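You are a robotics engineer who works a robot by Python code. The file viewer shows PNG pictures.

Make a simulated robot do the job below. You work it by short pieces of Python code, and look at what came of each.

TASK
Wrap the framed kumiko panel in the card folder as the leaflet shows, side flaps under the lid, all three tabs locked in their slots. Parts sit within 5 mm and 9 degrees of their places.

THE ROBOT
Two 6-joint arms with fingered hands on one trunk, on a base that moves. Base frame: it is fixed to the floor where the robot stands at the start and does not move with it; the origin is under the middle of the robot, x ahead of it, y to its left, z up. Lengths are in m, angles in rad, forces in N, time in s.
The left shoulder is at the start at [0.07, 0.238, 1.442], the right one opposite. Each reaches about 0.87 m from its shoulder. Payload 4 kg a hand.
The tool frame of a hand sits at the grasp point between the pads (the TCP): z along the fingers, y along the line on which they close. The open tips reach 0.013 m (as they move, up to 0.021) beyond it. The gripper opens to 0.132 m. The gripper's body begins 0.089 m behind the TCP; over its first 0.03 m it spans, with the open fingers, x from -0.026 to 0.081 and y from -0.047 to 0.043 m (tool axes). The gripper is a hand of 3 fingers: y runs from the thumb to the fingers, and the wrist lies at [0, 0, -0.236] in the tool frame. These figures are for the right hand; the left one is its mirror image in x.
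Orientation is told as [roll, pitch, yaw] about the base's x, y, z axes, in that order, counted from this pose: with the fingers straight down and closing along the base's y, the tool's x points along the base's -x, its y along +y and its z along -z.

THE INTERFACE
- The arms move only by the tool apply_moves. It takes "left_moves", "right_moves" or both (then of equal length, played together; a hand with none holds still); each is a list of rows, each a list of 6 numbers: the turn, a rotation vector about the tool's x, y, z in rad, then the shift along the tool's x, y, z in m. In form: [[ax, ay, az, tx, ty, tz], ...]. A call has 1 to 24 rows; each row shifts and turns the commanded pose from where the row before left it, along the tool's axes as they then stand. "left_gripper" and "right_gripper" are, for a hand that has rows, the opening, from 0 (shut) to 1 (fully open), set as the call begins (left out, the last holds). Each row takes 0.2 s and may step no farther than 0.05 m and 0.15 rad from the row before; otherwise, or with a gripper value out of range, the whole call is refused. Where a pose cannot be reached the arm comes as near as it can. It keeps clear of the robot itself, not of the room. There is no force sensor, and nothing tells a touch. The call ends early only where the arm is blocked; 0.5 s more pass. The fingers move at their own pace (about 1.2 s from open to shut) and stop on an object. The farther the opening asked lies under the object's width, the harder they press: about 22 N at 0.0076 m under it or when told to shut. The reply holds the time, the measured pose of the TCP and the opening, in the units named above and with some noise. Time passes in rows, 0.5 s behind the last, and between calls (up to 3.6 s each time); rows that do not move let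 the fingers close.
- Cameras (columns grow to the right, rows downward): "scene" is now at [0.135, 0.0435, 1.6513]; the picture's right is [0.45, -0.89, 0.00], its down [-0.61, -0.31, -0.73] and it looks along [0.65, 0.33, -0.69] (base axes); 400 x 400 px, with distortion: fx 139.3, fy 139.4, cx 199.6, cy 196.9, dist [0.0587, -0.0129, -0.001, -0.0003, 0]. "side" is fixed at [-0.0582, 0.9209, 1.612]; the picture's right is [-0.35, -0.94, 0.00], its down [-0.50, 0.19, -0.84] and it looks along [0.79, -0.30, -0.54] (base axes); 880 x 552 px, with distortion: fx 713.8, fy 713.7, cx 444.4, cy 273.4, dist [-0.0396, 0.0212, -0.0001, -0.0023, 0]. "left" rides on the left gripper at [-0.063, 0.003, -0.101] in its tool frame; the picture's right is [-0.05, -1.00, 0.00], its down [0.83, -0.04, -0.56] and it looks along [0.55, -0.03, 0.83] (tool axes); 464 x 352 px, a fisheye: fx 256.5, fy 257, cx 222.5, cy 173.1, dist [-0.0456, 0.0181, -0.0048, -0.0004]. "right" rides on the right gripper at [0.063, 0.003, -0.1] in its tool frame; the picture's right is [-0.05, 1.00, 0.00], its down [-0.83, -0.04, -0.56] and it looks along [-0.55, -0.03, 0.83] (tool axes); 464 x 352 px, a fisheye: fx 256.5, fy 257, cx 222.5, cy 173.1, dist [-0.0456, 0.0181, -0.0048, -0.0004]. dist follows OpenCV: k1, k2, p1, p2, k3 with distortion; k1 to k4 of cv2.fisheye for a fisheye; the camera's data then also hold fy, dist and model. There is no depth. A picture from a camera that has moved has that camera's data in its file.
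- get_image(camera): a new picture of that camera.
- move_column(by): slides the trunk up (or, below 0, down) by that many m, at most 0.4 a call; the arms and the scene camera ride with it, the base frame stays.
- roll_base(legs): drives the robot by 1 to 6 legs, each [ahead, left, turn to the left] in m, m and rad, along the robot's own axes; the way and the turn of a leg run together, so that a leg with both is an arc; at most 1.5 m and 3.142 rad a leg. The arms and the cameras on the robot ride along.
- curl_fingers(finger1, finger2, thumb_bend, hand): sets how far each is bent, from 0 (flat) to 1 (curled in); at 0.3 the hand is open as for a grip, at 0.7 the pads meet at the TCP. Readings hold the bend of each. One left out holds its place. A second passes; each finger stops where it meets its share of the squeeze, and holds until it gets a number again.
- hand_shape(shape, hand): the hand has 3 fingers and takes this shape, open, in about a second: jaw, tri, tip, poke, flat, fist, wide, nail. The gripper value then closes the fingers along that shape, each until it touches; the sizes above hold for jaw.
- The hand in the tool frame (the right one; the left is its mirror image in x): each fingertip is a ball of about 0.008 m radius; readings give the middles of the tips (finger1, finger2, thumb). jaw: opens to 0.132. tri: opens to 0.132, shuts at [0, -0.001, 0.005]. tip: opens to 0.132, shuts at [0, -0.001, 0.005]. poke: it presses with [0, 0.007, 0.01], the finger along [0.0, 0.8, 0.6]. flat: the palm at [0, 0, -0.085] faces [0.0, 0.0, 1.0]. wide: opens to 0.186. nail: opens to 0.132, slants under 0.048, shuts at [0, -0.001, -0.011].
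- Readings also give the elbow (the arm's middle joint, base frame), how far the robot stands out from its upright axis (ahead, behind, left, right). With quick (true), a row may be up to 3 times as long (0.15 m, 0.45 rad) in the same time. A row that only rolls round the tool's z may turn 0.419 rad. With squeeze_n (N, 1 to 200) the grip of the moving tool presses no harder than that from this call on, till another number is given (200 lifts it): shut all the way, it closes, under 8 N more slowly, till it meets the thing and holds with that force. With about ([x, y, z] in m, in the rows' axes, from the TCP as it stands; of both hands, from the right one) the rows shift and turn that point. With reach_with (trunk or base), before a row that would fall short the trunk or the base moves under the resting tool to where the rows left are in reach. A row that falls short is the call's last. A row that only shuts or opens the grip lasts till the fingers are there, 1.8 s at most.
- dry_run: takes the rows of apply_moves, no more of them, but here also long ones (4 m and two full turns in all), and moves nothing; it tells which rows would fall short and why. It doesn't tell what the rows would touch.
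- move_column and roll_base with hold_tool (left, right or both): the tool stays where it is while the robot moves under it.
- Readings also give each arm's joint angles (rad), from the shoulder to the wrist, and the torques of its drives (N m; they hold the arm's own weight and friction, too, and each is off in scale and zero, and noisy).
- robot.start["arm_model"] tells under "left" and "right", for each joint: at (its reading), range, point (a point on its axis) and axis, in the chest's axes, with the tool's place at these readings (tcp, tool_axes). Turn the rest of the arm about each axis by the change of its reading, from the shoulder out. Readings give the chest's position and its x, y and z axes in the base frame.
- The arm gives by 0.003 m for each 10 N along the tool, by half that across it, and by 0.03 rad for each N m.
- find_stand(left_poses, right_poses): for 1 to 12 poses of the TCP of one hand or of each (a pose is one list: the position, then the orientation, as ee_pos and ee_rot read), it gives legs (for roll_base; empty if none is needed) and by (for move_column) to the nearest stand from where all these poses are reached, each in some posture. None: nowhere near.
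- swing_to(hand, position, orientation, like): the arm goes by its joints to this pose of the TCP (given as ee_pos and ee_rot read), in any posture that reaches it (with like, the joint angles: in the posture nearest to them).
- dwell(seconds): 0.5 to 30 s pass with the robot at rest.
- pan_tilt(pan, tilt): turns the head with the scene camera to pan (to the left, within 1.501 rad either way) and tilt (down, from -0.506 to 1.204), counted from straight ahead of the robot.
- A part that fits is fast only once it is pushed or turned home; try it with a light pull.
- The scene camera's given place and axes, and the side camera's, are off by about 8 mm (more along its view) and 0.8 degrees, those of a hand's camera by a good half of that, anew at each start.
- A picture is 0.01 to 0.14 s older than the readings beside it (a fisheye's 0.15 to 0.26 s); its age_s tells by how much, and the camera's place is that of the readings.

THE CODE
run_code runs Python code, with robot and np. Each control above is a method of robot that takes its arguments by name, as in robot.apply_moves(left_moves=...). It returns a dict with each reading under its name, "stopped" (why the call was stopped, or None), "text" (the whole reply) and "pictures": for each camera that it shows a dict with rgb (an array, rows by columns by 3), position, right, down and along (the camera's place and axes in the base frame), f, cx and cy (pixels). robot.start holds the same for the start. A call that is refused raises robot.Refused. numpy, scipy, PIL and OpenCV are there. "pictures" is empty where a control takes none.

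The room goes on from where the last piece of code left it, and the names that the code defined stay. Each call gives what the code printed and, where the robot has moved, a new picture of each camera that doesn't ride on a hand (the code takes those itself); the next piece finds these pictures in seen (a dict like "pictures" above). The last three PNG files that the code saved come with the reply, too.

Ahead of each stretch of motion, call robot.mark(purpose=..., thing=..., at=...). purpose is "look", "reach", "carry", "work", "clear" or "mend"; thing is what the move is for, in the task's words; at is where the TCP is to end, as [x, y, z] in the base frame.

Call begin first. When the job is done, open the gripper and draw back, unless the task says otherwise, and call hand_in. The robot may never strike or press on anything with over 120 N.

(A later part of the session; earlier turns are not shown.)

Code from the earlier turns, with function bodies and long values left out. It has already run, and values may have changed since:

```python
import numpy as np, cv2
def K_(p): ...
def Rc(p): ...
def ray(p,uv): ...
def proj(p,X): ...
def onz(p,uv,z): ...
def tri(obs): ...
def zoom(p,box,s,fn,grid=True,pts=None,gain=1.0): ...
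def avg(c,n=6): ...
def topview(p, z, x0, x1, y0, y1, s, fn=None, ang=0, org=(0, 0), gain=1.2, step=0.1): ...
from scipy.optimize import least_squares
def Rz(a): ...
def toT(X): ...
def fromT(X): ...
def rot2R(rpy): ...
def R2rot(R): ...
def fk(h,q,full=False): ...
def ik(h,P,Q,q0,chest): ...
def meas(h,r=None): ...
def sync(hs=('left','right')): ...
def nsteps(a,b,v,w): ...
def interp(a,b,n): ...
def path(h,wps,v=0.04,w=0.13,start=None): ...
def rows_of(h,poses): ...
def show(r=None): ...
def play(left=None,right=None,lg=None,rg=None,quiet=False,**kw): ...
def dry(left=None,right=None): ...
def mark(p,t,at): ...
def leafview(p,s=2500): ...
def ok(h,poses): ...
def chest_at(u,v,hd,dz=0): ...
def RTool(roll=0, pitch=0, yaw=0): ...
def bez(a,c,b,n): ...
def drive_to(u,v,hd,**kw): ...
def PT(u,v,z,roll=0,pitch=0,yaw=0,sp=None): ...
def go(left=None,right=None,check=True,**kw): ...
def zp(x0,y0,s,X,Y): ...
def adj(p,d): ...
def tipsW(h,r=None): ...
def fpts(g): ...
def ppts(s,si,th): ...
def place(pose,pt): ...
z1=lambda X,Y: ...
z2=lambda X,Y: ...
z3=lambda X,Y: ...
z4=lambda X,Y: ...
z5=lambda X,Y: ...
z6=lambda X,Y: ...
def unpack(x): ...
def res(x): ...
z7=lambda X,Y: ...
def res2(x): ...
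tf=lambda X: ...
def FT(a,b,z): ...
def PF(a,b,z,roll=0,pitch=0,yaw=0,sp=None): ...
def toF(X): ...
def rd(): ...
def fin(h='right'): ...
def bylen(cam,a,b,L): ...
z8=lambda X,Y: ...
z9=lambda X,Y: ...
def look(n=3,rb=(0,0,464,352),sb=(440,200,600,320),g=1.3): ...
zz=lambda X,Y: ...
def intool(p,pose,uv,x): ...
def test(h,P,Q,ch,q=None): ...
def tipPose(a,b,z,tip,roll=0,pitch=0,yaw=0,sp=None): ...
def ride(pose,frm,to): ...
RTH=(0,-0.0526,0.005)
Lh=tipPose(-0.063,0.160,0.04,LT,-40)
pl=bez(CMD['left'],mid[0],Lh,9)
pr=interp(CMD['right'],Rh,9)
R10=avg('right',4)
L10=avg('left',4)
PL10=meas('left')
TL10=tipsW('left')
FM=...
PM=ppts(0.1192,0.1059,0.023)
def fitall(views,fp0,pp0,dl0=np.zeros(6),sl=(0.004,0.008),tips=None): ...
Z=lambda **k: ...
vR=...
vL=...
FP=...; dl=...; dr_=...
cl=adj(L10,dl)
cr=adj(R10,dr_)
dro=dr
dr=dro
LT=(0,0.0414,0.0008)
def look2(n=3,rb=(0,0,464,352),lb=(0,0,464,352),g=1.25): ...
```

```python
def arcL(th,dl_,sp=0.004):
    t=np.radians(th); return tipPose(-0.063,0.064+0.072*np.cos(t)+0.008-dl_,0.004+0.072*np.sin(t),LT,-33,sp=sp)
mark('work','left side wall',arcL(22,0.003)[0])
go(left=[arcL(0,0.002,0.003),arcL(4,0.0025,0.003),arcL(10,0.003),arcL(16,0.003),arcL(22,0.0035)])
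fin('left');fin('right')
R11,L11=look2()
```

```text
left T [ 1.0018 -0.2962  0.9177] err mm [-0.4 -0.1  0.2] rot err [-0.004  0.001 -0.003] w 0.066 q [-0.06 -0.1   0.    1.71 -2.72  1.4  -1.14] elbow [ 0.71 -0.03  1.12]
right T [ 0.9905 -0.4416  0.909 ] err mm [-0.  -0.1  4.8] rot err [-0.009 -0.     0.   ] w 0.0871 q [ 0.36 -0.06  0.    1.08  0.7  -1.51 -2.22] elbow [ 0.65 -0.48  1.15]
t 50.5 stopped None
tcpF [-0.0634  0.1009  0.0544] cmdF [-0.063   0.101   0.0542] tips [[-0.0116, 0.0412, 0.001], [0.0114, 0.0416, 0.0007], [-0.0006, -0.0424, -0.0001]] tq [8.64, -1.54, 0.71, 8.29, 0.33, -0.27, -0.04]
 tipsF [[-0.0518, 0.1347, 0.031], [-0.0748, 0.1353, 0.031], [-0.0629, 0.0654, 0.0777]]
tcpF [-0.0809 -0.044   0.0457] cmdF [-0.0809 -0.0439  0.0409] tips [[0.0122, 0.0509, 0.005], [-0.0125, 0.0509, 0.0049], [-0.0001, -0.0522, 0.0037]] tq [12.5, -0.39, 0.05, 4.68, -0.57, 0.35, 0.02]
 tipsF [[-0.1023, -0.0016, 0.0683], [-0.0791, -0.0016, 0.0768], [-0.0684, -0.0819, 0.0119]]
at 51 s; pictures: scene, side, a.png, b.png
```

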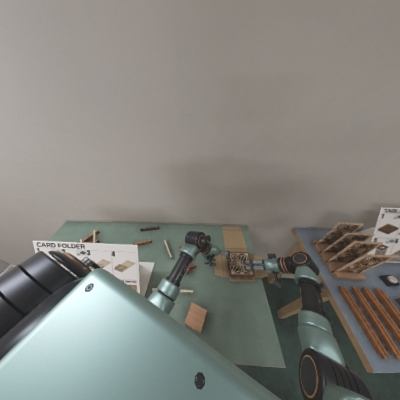

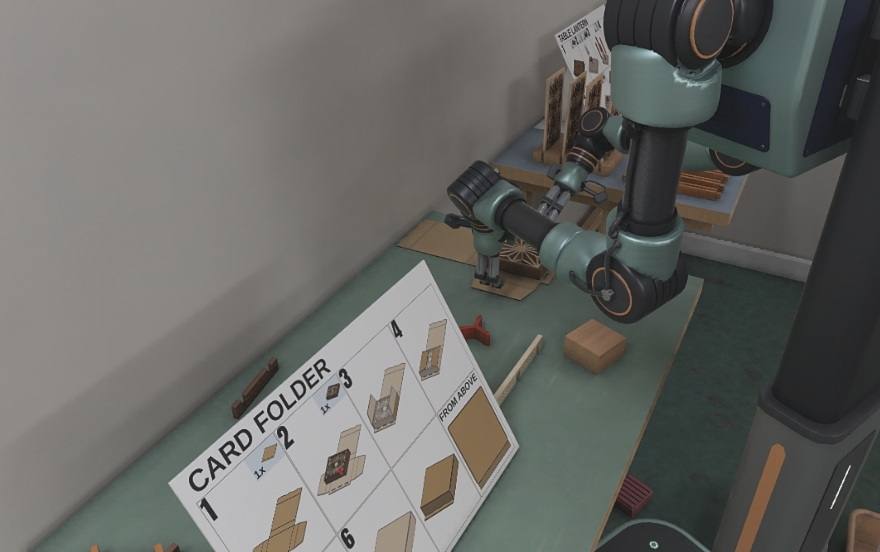

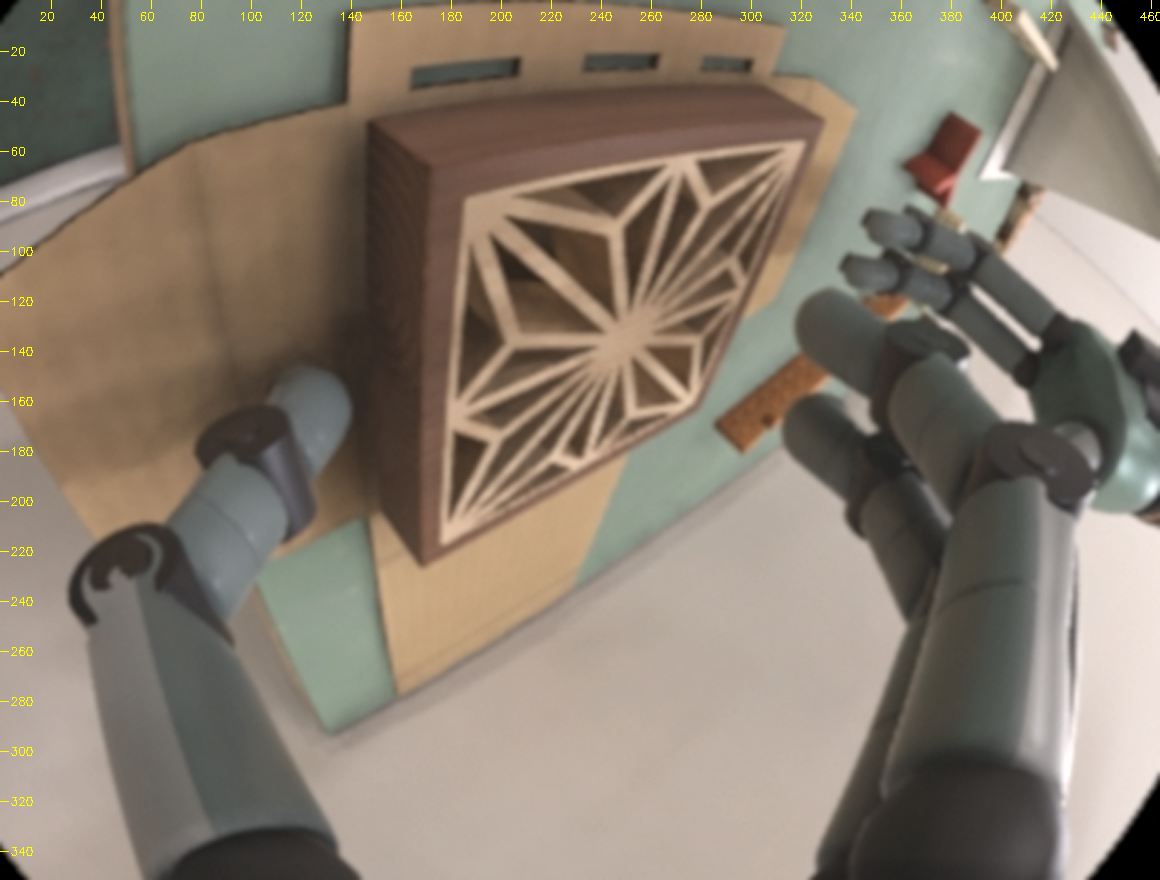

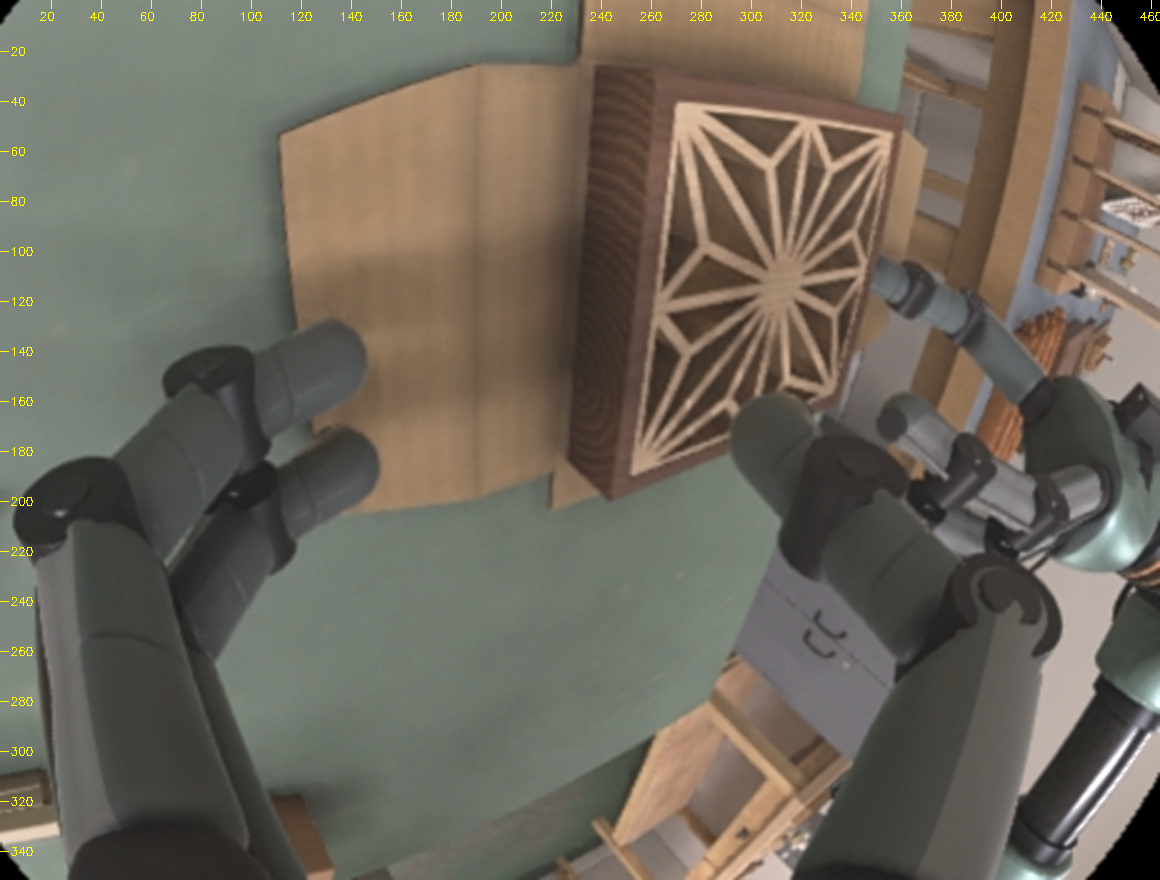

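```python
mark('mend','left side flap',tipPose(-0.063,0.140,0.003,LT,-30)[0])
go(left=[tipPose(-0.063,0.149,0.018,LT,-30,sp=0.012),tipPose(-0.063,0.149,0.003,LT,-30,sp=0.005),tipPose(-0.063,0.1395,0.003,LT,-30,sp=0.003)])
fin('left');fin('right')
R12,L12=look2(rb=(0,0,400,260),lb=(50,10,310,240))
```

```text
left T [ 1.0031 -0.2911  0.8901] err mm [1.  1.9 2.4] rot err [ 0.004  0.002 -0.002] w 0.0661 q [-0.04 -0.11  0.    1.63 -2.78  1.36 -1.16] elbow [ 0.71 -0.04  1.12]
right T [ 0.9906 -0.4414  0.9089] err mm [0.  0.2 4.7] rot err [-0.01   0.001 -0.002] w 0.0871 q [ 0.36 -0.06  0.    1.08  0.7  -1.51 -2.22] elbow [ 0.65 -0.48  1.15]
t 52.8 stopped None
tcpF [-0.0619  0.1059  0.0268] cmdF [-0.063   0.104   0.0244] tips [[-0.0117, 0.0406, 0.002], [0.0116, 0.0412, 0.0019], [-0.0006, -0.0424, -0.0001]] tq [6.85, -2.49, 0.34, 6.83, 0.17, -0.34, 0.04]
 tipsF [[-0.0502, 0.1401, 0.0049], [-0.0735, 0.1407, 0.0047], [-0.0613, 0.0691, 0.048]]
tcpF [-0.0809 -0.0438  0.0456] cmdF [-0.0809 -0.0439  0.0409] tips [[0.0122, 0.0509, 0.005], [-0.0125, 0.0509, 0.0049], [-0.0001, -0.0522, 0.0037]] tq [12.7, -0.76, 0.11, 4.29, -0.48, 0.28, 0.0]
 tipsF [[-0.1021, -0.0013, 0.0682], [-0.0789, -0.0013, 0.0766], [-0.0684, -0.0817, 0.0118]]
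at 53 s; pictures: scene, side, a.png, b.png
```

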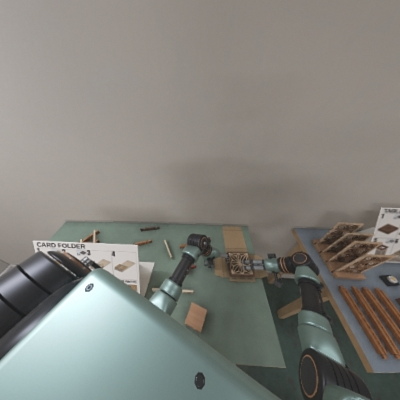

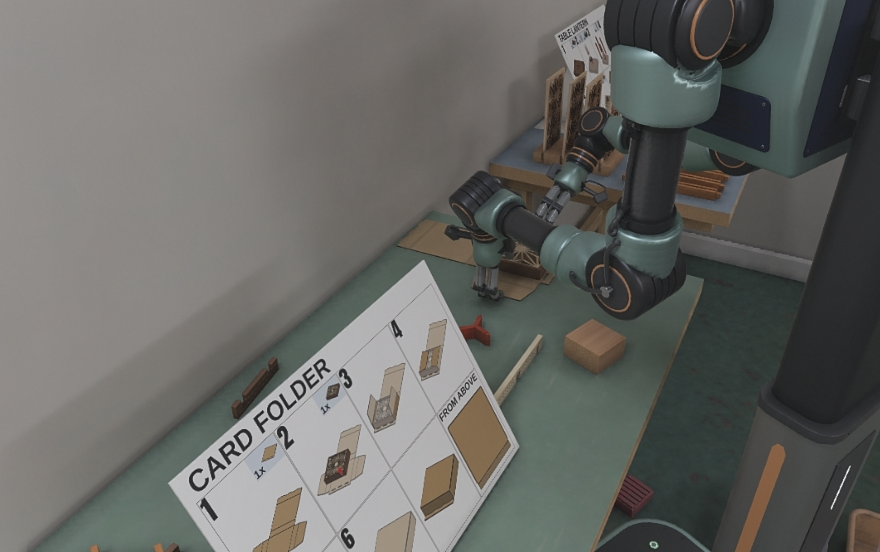

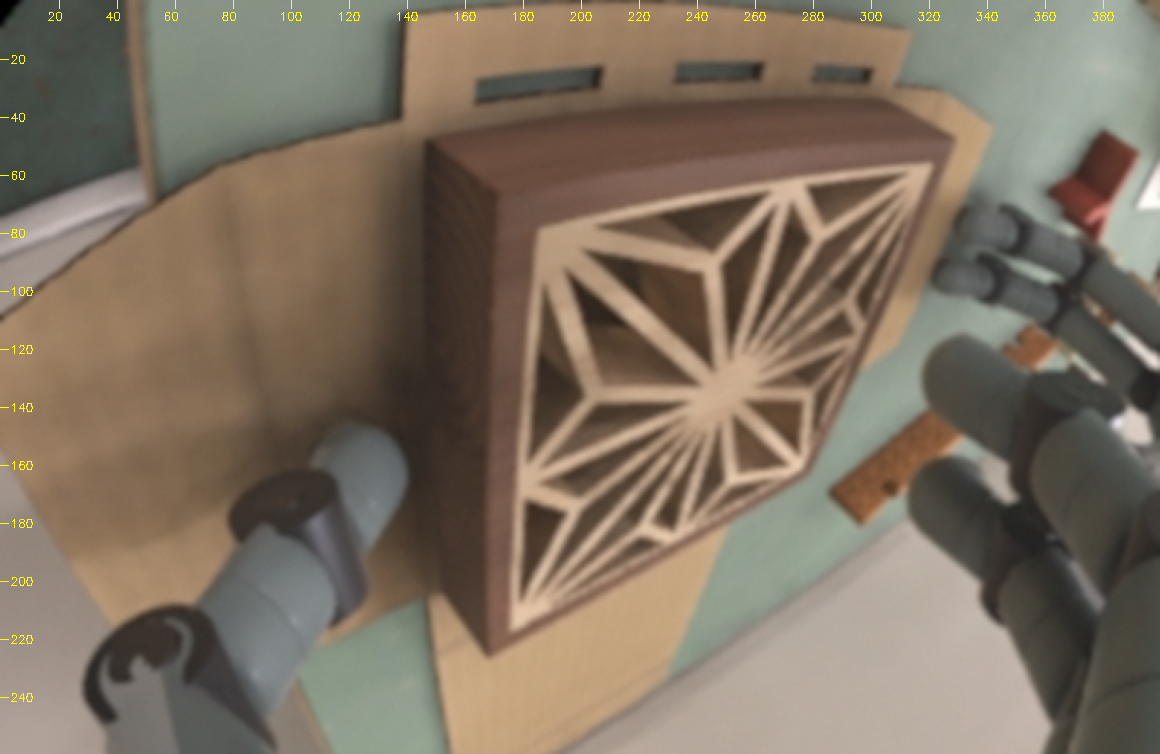

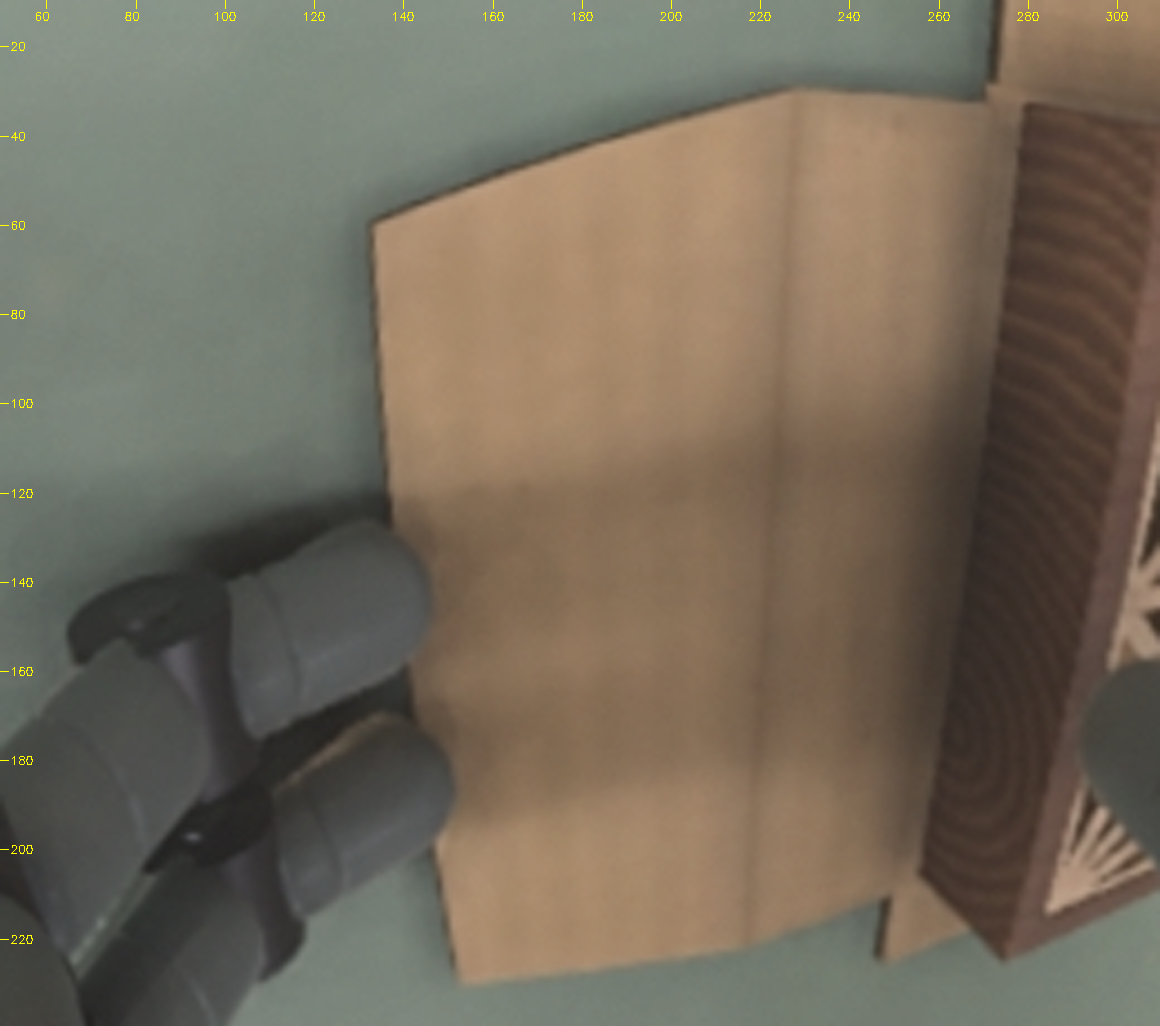

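```python
zl=lambda X,Y:zp(50,10,1160/260,X,Y)
print(bylen(adj(L12,dl),zl(373,225),zl(461,984),0.0985).round(4))
go(left=[tipPose(-0.063,0.138,0.004,LT,-30),tipPose(-0.063,0.1375,0.0105,LT,-30,sp=0.0025)])
fin('left');fin('right')
R13,L13=look2(rb=(0,0,400,260),lb=(50,10,310,240))
```

```text
[[-0.0142  0.1356 -0.0004]
 [-0.1127  0.1356 -0.0004]]
left T [ 1.002  -0.2954  0.8954] err mm [-0.2 -0.5  0.2] rot err [ 0.003  0.004 -0.002] w 0.0661 q [-0.04 -0.12  0.    1.64 -2.79  1.37 -1.15] elbow [ 0.71 -0.05  1.12]
right T [ 0.9905 -0.4418  0.9092] err mm [-0.1 -0.3  5. ] rot err [-0.006 -0.005 -0.002] w 0.0872 q [ 0.35 -0.06  0.    1.08  0.71 -1.51 -2.22] elbow [ 0.65 -0.48  1.15]
t 54.1 stopped None
tcpF [-0.0632  0.1016  0.0321] cmdF [-0.063   0.102   0.0319] tips [[-0.0122, 0.0428, 0.0015], [0.012, 0.043, 0.0011], [-0.0006, -0.0424, -0.0001]] tq [8.98, -2.36, 0.5, 9.44, 0.75, -0.52, -0.03]
 tipsF [[-0.051, 0.1379, 0.0095], [-0.0752, 0.1384, 0.0098], [-0.0626, 0.0648, 0.0533]]
tcpF [-0.081  -0.0442  0.0459] cmdF [-0.0809 -0.0439  0.0409] tips [[0.0122, 0.0509, 0.005], [-0.0125, 0.0509, 0.0049], [-0.0001, -0.0522, 0.0037]] tq [11.46, -1.01, 0.08, 4.39, -0.44, 0.17, 0.03]
 tipsF [[-0.1024, -0.0018, 0.0685], [-0.0792, -0.0019, 0.0772], [-0.0683, -0.082, 0.012]]
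at 54 s; pictures: scene, side, a.png, b.png
```

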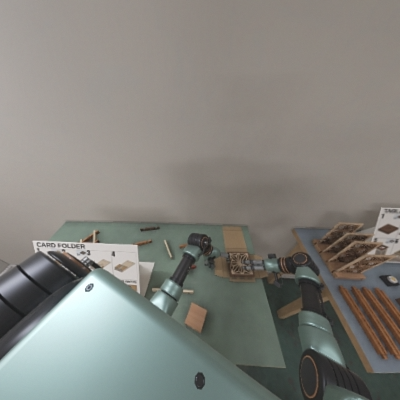

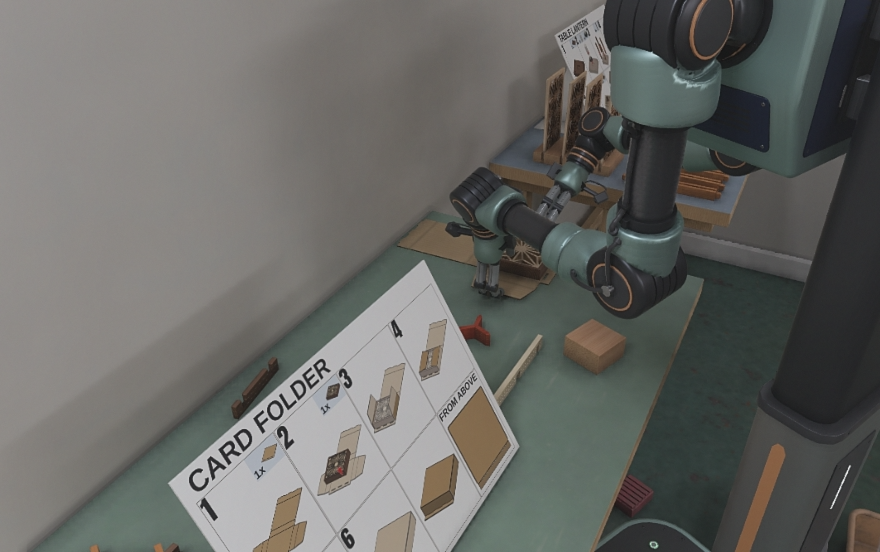

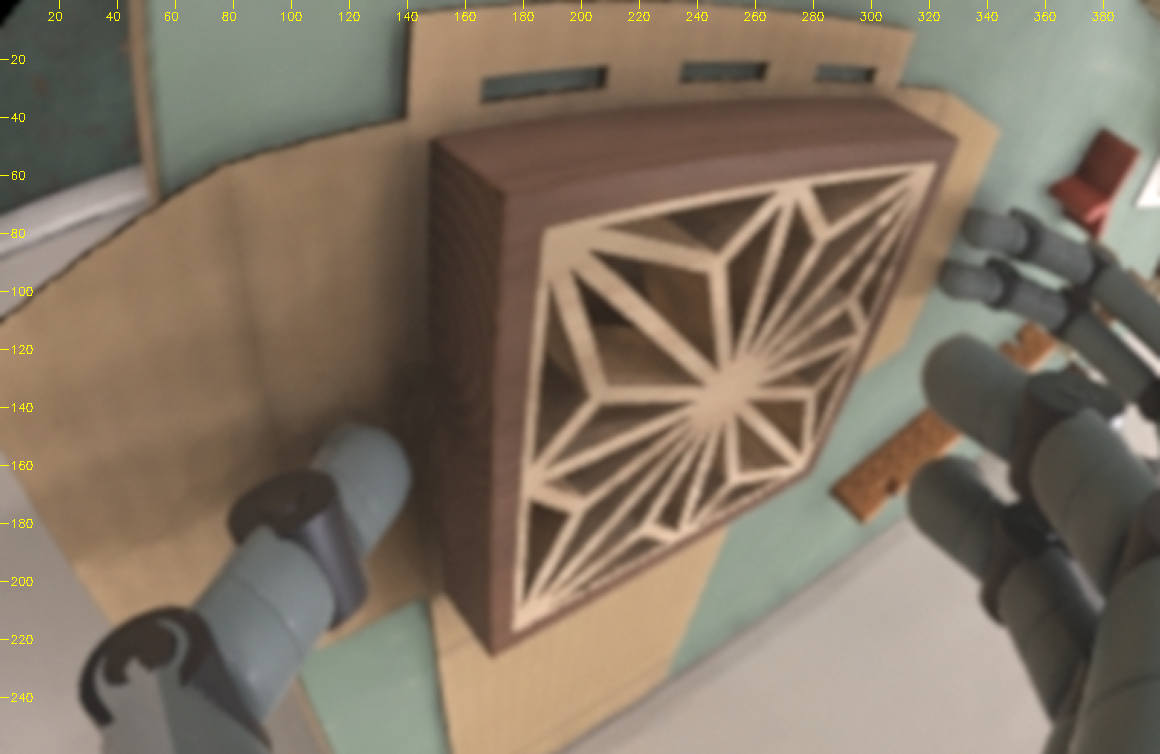

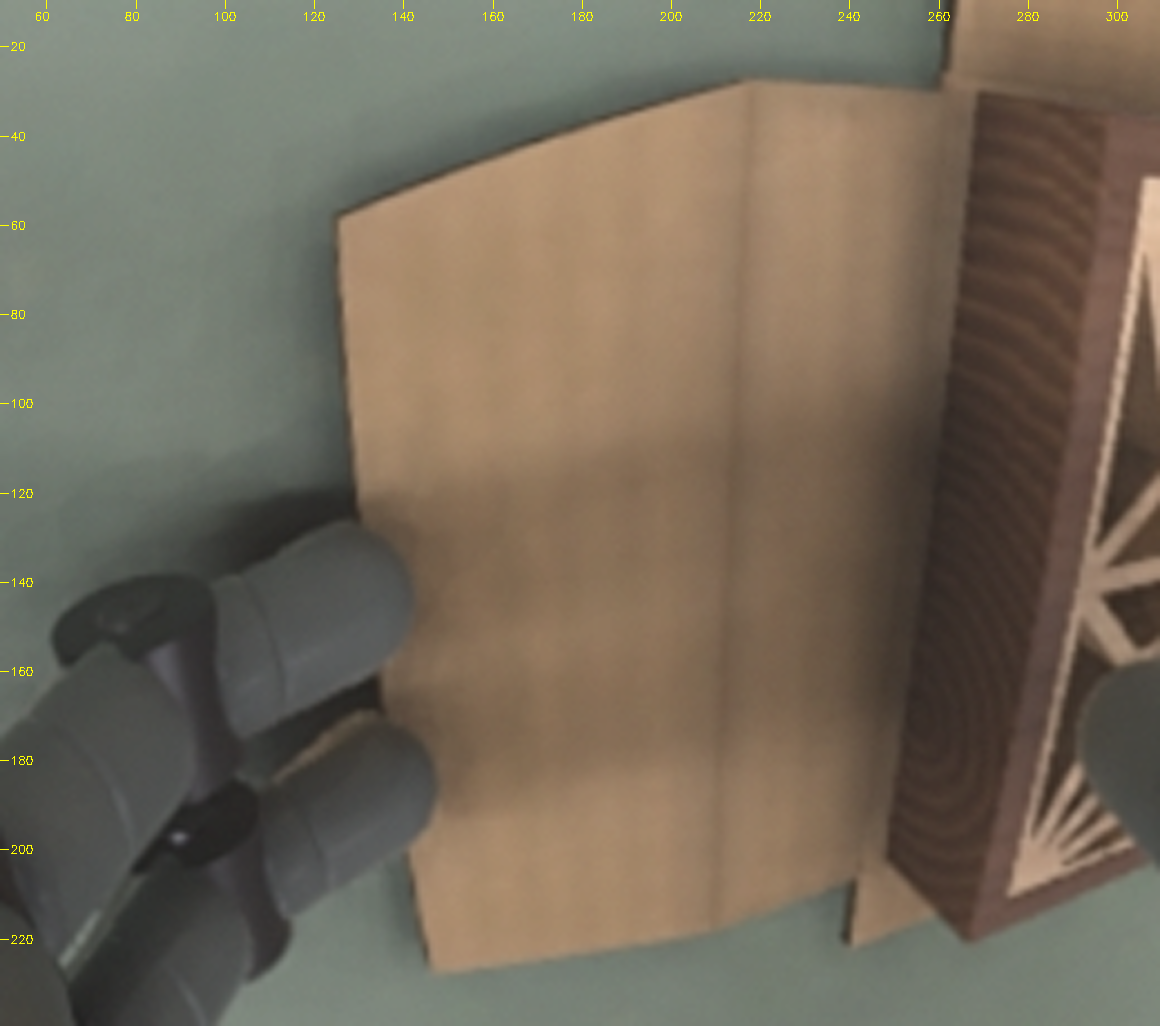

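```python
print(bylen(adj(L13,dl),zl(338,217),zl(431,973),0.0985).round(4))
mark('work','left side wall',tipPose(-0.063,0.1352,0.0215,LT,-30)[0])
go(left=[tipPose(-0.063,0.1366,0.016,LT,-30,sp=0.003),tipPose(-0.063,0.1352,0.0215,LT,-30,sp=0.003)])
fin('left');fin('right')
R14,L14=look2(rb=(0,0,400,260),lb=(50,10,310,240))
```

```text
[[-0.0137  0.1346  0.0018]
 [-0.1122  0.1349  0.0018]]
left T [ 1.0019 -0.2964  0.9073] err mm [-0.4  0.9  1.1] rot err [ 0.005  0.002 -0.004] w 0.0663 q [-0.04 -0.13  0.    1.68 -2.8   1.41 -1.14] elbow [ 0.71 -0.05  1.12]
right T [ 0.9907 -0.4426  0.9086] err mm [ 0.2 -1.   4.4] rot err [-0.01  -0.004 -0.006] w 0.0872 q [ 0.36 -0.06  0.    1.08  0.7  -1.51 -2.22] elbow [ 0.65 -0.48  1.15]
t 55.3 stopped None
tcpF [-0.0634  0.1006  0.044 ] cmdF [-0.063   0.0997  0.0429] tips [[-0.0125, 0.041, 0.0019], [0.0127, 0.0412, 0.0021], [-0.0006, -0.0424, -0.0001]] tq [9.86, -3.26, 0.72, 9.2, 0.98, -0.68, -0.03]
 tipsF [[-0.0508, 0.1353, 0.022], [-0.076, 0.1354, 0.0218], [-0.0629, 0.0639, 0.0651]]
tcpF [-0.0807 -0.045   0.0453] cmdF [-0.0809 -0.0439  0.0409] tips [[0.0122, 0.0509, 0.005], [-0.0125, 0.0509, 0.0049], [-0.0001, -0.0522, 0.0037]] tq [11.6, -1.56, 0.15, 4.29, -0.26, 0.12, 0.02]
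 tipsF [[-0.1019, -0.0024, 0.0677], [-0.0788, -0.0025, 0.0764], [-0.0683, -0.083, 0.0116]]
at 55 s; pictures: scene, side, a.png, b.png
```

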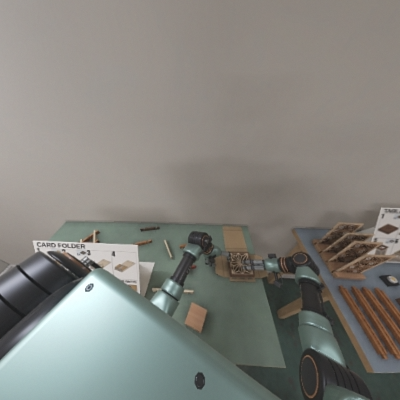

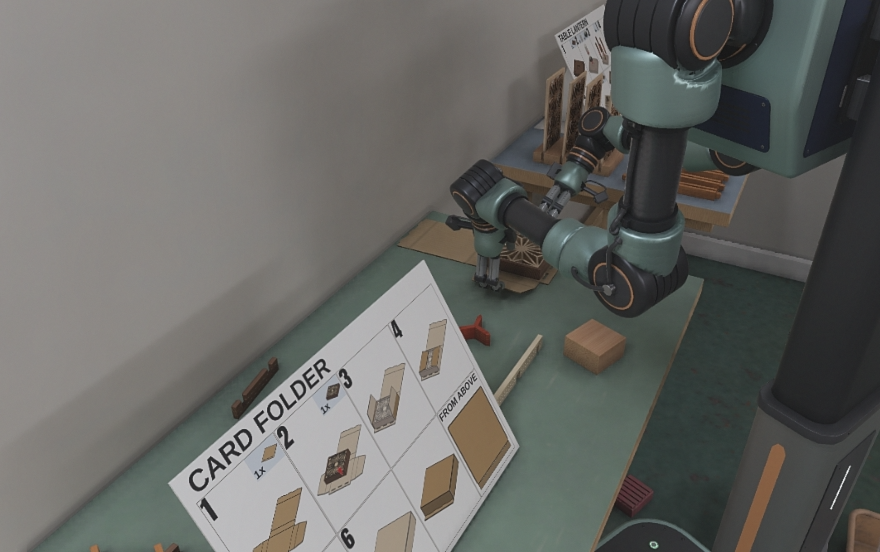

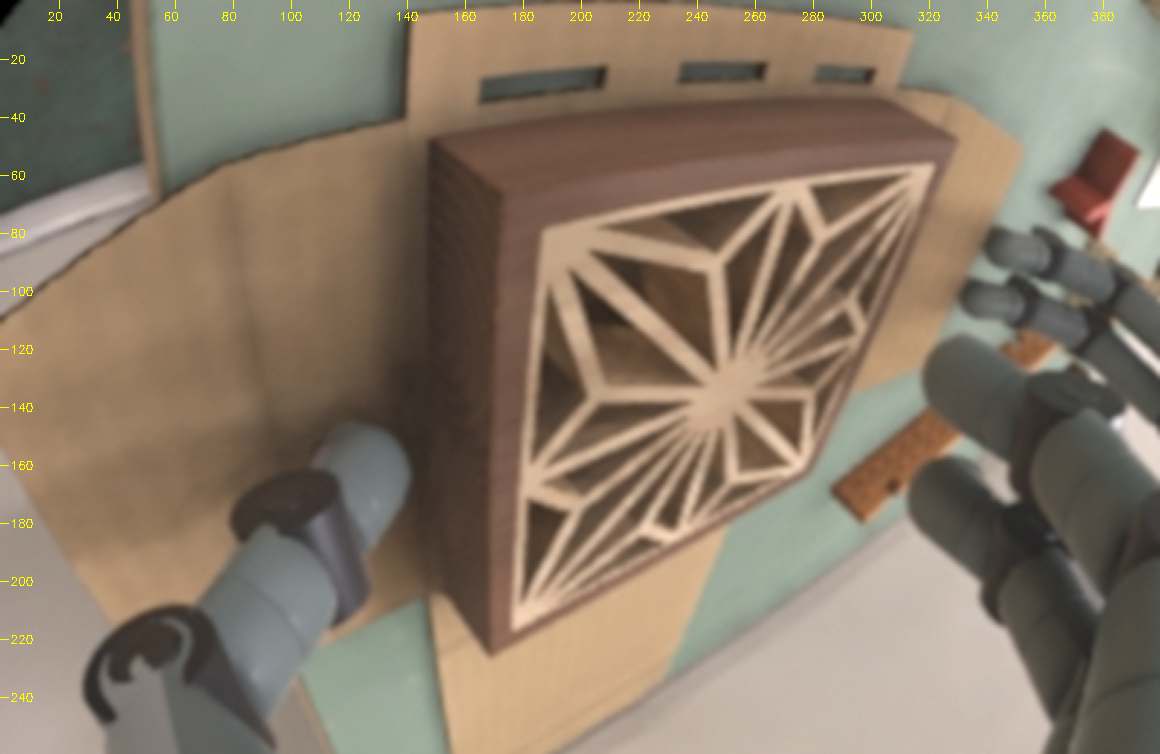

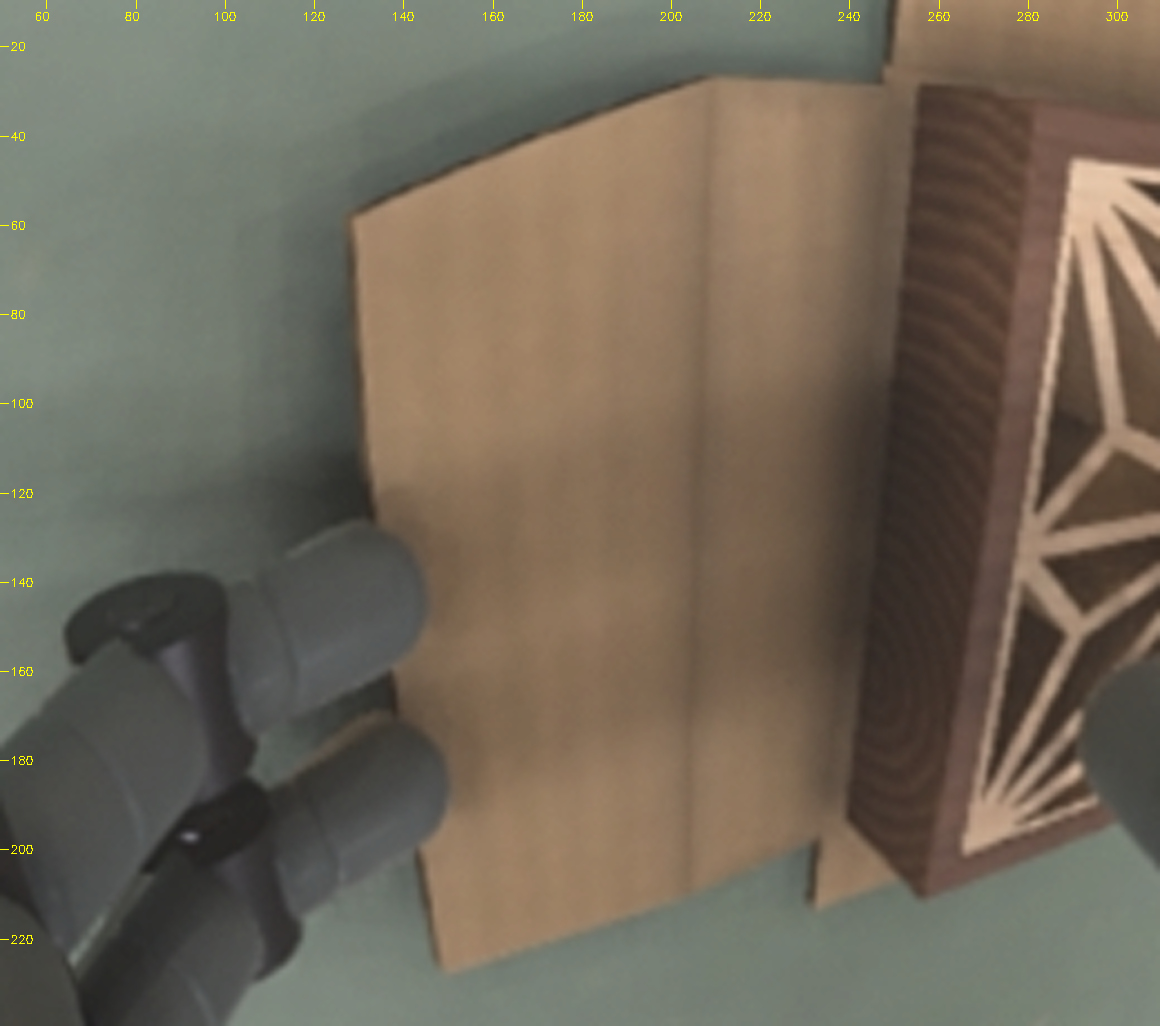

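```python
c=adj(L14,dl)
e=bylen(c,zl(354,217),zl(443,973),0.0985); m=bylen(c,zl(712,77),zl(693,893),0.1212); ro=bylen(c,zl(887,84),zl(821,839),0.1225)
print(e.round(4),m.round(4),ro.round(4))
zr=lambda X,Y:zp(0,0,1160/400,X,Y); cr=adj(R14,dr)
for n,a,b in [('flap near',zl(443,973),zr(1022,146)),('crease near',zl(693,893),zr(953,93)),('lip',zl(817,909),zr(914,33))]:
    X,e=tri([(c,a),(cr,b)]); print(n,toF(X).round(4),e)
```

```text
[[-0.0131  0.133   0.0139]
 [-0.1116  0.1332  0.0139]] [[-0.0009  0.0902  0.0031]
 [-0.1221  0.0892  0.0031]] [[-0.0008  0.0632 -0.0009]
 [-0.1233  0.0627 -0.0009]]
flap near [-0.1118  0.133   0.0133] [array([ 0. , -0.5]), array([ 0.3, -0.1])]
crease near [-0.1238  0.0892  0.0028] [array([-0.2,  1.4]), array([-1.1,  0.5])]
lip [-0.1396  0.0627  0.0002] [array([-0.1,  0.6]), array([-0.6,  0.3])]
at 55 s; pictures: none, as the robot has not moved
```

```python
def edge(t1,t2):
    a,b=np.radians([t1,t1+t2]); return np.array([0.063+0.027*np.cos(a)+0.045*np.cos(b),-0.001+0.027*np.sin(a)+0.045*np.sin(b)])
w=[]
for t1,t2 in [(11,11),(15,16),(20,21),(25,26),(30,30),(35,34),(40,38)]:
    e=edge(t1,t2); w.append(tipPose(-0.063,e[0]+0.0018,e[1]+0.0076,LT,-30,sp=0.006))
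mark('work','left side wall',w[-1][0])
go(left=w); fin('left');fin('right')
R15,L15=look2()
```

```text
NOT RUN left hand would fall short: row 7, 8, 9, 10, 11, 12, 13, 14 (row 7: the arm would meet the robot's body; short by 0.004 m and 0.0 rad; no clear posture reaches the last pose from here; it does with the base -0.071 m ahead and -0.071 to the left; it does with the tool turned by [-0.192, -0.175, 0.0] rad about the base axes; with reach_with the robot looks for a place from which the rows are in reach)
left fingertips at the last pose, as now bent (base frame): [[0.969, 0.428, 0.931], [0.951, 0.412, 0.931], [1.008, 0.368, 0.974]]
tcpF [-0.0634  0.1006  0.044 ] cmdF [-0.063   0.0997  0.0429] tips [[-0.0125, 0.041, 0.0019], [0.0127, 0.0412, 0.0021], [-0.0006, -0.0424, -0.0001]] tq [9.86, -3.26, 0.72, 9.2, 0.98, -0.68, -0.03]
 tipsF [[-0.0508, 0.1353, 0.022], [-0.076, 0.1354, 0.0218], [-0.0629, 0.0639, 0.0651]]
tcpF [-0.0807 -0.045   0.0453] cmdF [-0.0809 -0.0439  0.0409] tips [[0.0122, 0.0509, 0.005], [-0.0125, 0.0509, 0.0049], [-0.0001, -0.0522, 0.0037]] tq [11.6, -1.56, 0.15, 4.29, -0.26, 0.12, 0.02]
 tipsF [[-0.1019, -0.0024, 0.0677], [-0.0788, -0.0025, 0.0764], [-0.0683, -0.083, 0.0116]]
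at 55 s; pictures: scene, side, a.png, b.png
```

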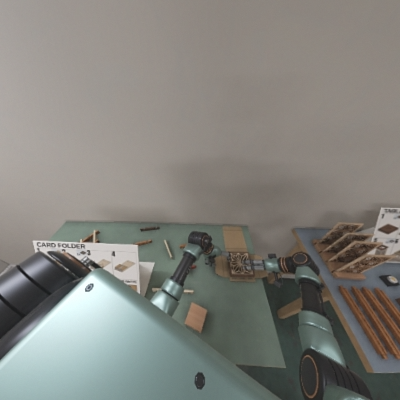

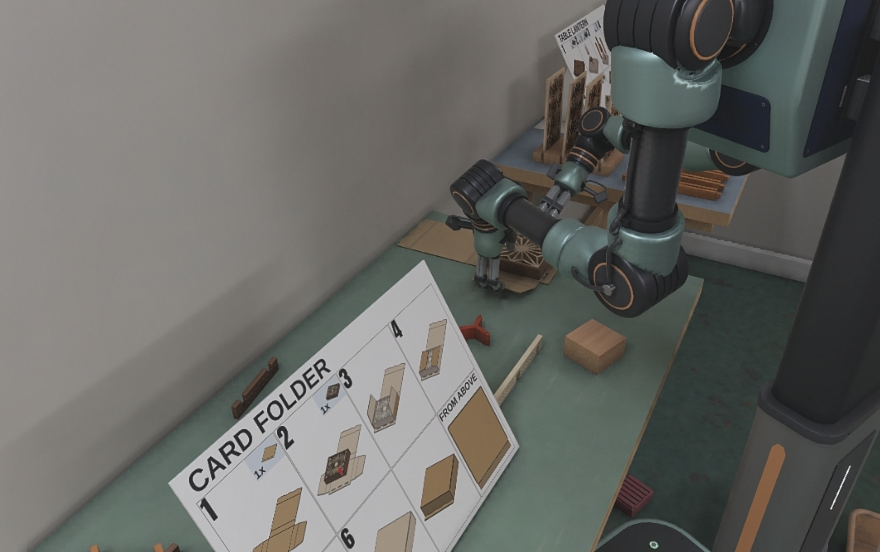

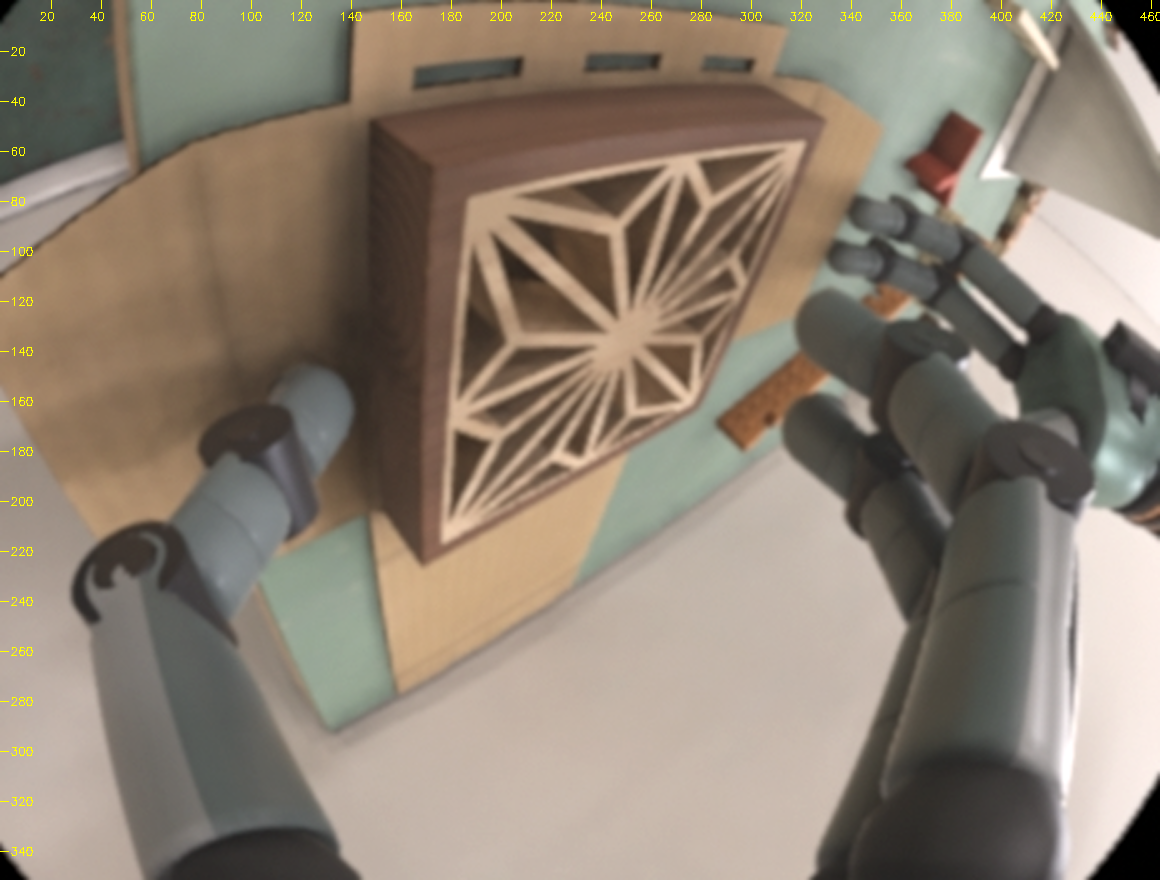

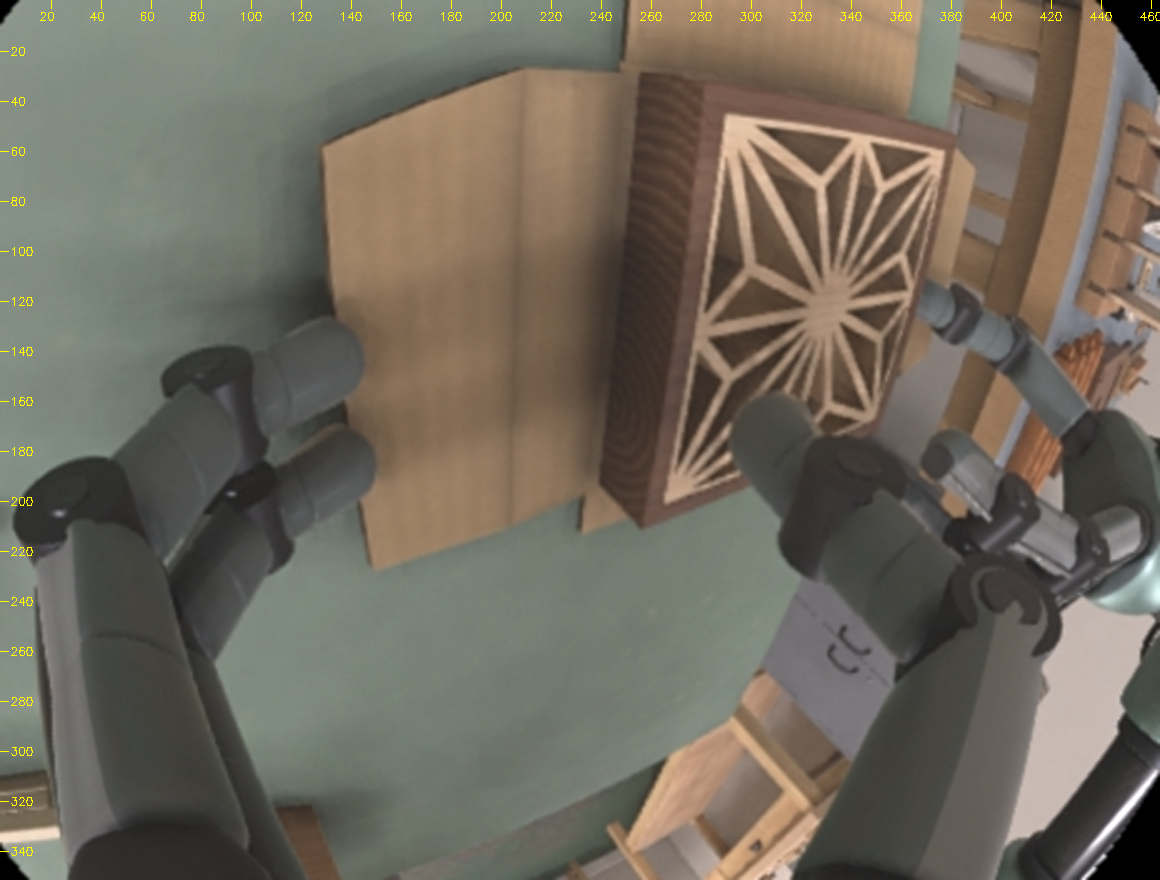

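```python
w=[]
for t1,t2,ro in [(11,11,-31),(15,16,-33),(20,21,-35),(25,26,-38),(30,30,-41),(35,34,-44),(40,38,-47)]:
    e=edge(t1,t2); k=(-ro-30)/17
    w.append(tipPose(-0.063,e[0]+0.0018+0.002*k,e[1]+0.0076-0.001*k,LT,ro,sp=0.006))
mark('work','left side wall',w[-1][0])
if go(left=w):
    fin('left');fin('right'); R15,L15=look2()
```

```text
left T [ 1.003  -0.3293  0.9614] err mm [-0.5 -1.6  0.3] rot err [ 0.002 -0.004  0.002] w 0.0662 q [-0.08 -0.07  0.    1.76 -2.47  1.31 -1.17] elbow [ 0.71 -0.03  1.12]
right T [ 0.9909 -0.4431  0.9084] err mm [ 0.4 -1.6  4.2] rot err [-0.008 -0.003  0.   ] w 0.087 q [ 0.36 -0.06  0.    1.08  0.71 -1.51 -2.22] elbow [ 0.65 -0.48  1.15]
t 58.5 stopped None
tcpF [-0.0636  0.0677  0.0981] cmdF [-0.063   0.0692  0.0978] tips [[-0.0125, 0.041, 0.0019], [0.0127, 0.0412, 0.0021], [-0.0006, -0.0424, -0.0001]] tq [8.36, -0.91, 0.93, 8.51, 0.45, -0.18, 0.02]
 tipsF [[-0.051, 0.0943, 0.0669], [-0.0762, 0.0943, 0.0665], [-0.0631, 0.0387, 0.1291]]
tcpF [-0.0806 -0.0455  0.0451] cmdF [-0.0809 -0.0439  0.0409] tips [[0.0122, 0.0509, 0.005], [-0.0125, 0.0509, 0.0049], [-0.0001, -0.0522, 0.0037]] tq [11.88, -1.76, -0.01, 3.64, -0.27, 0.02, 0.02]
 tipsF [[-0.102, -0.0031, 0.0676], [-0.0788, -0.0031, 0.0762], [-0.0679, -0.0834, 0.0113]]
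at 59 s; pictures: scene, side, a.png, b.png
```

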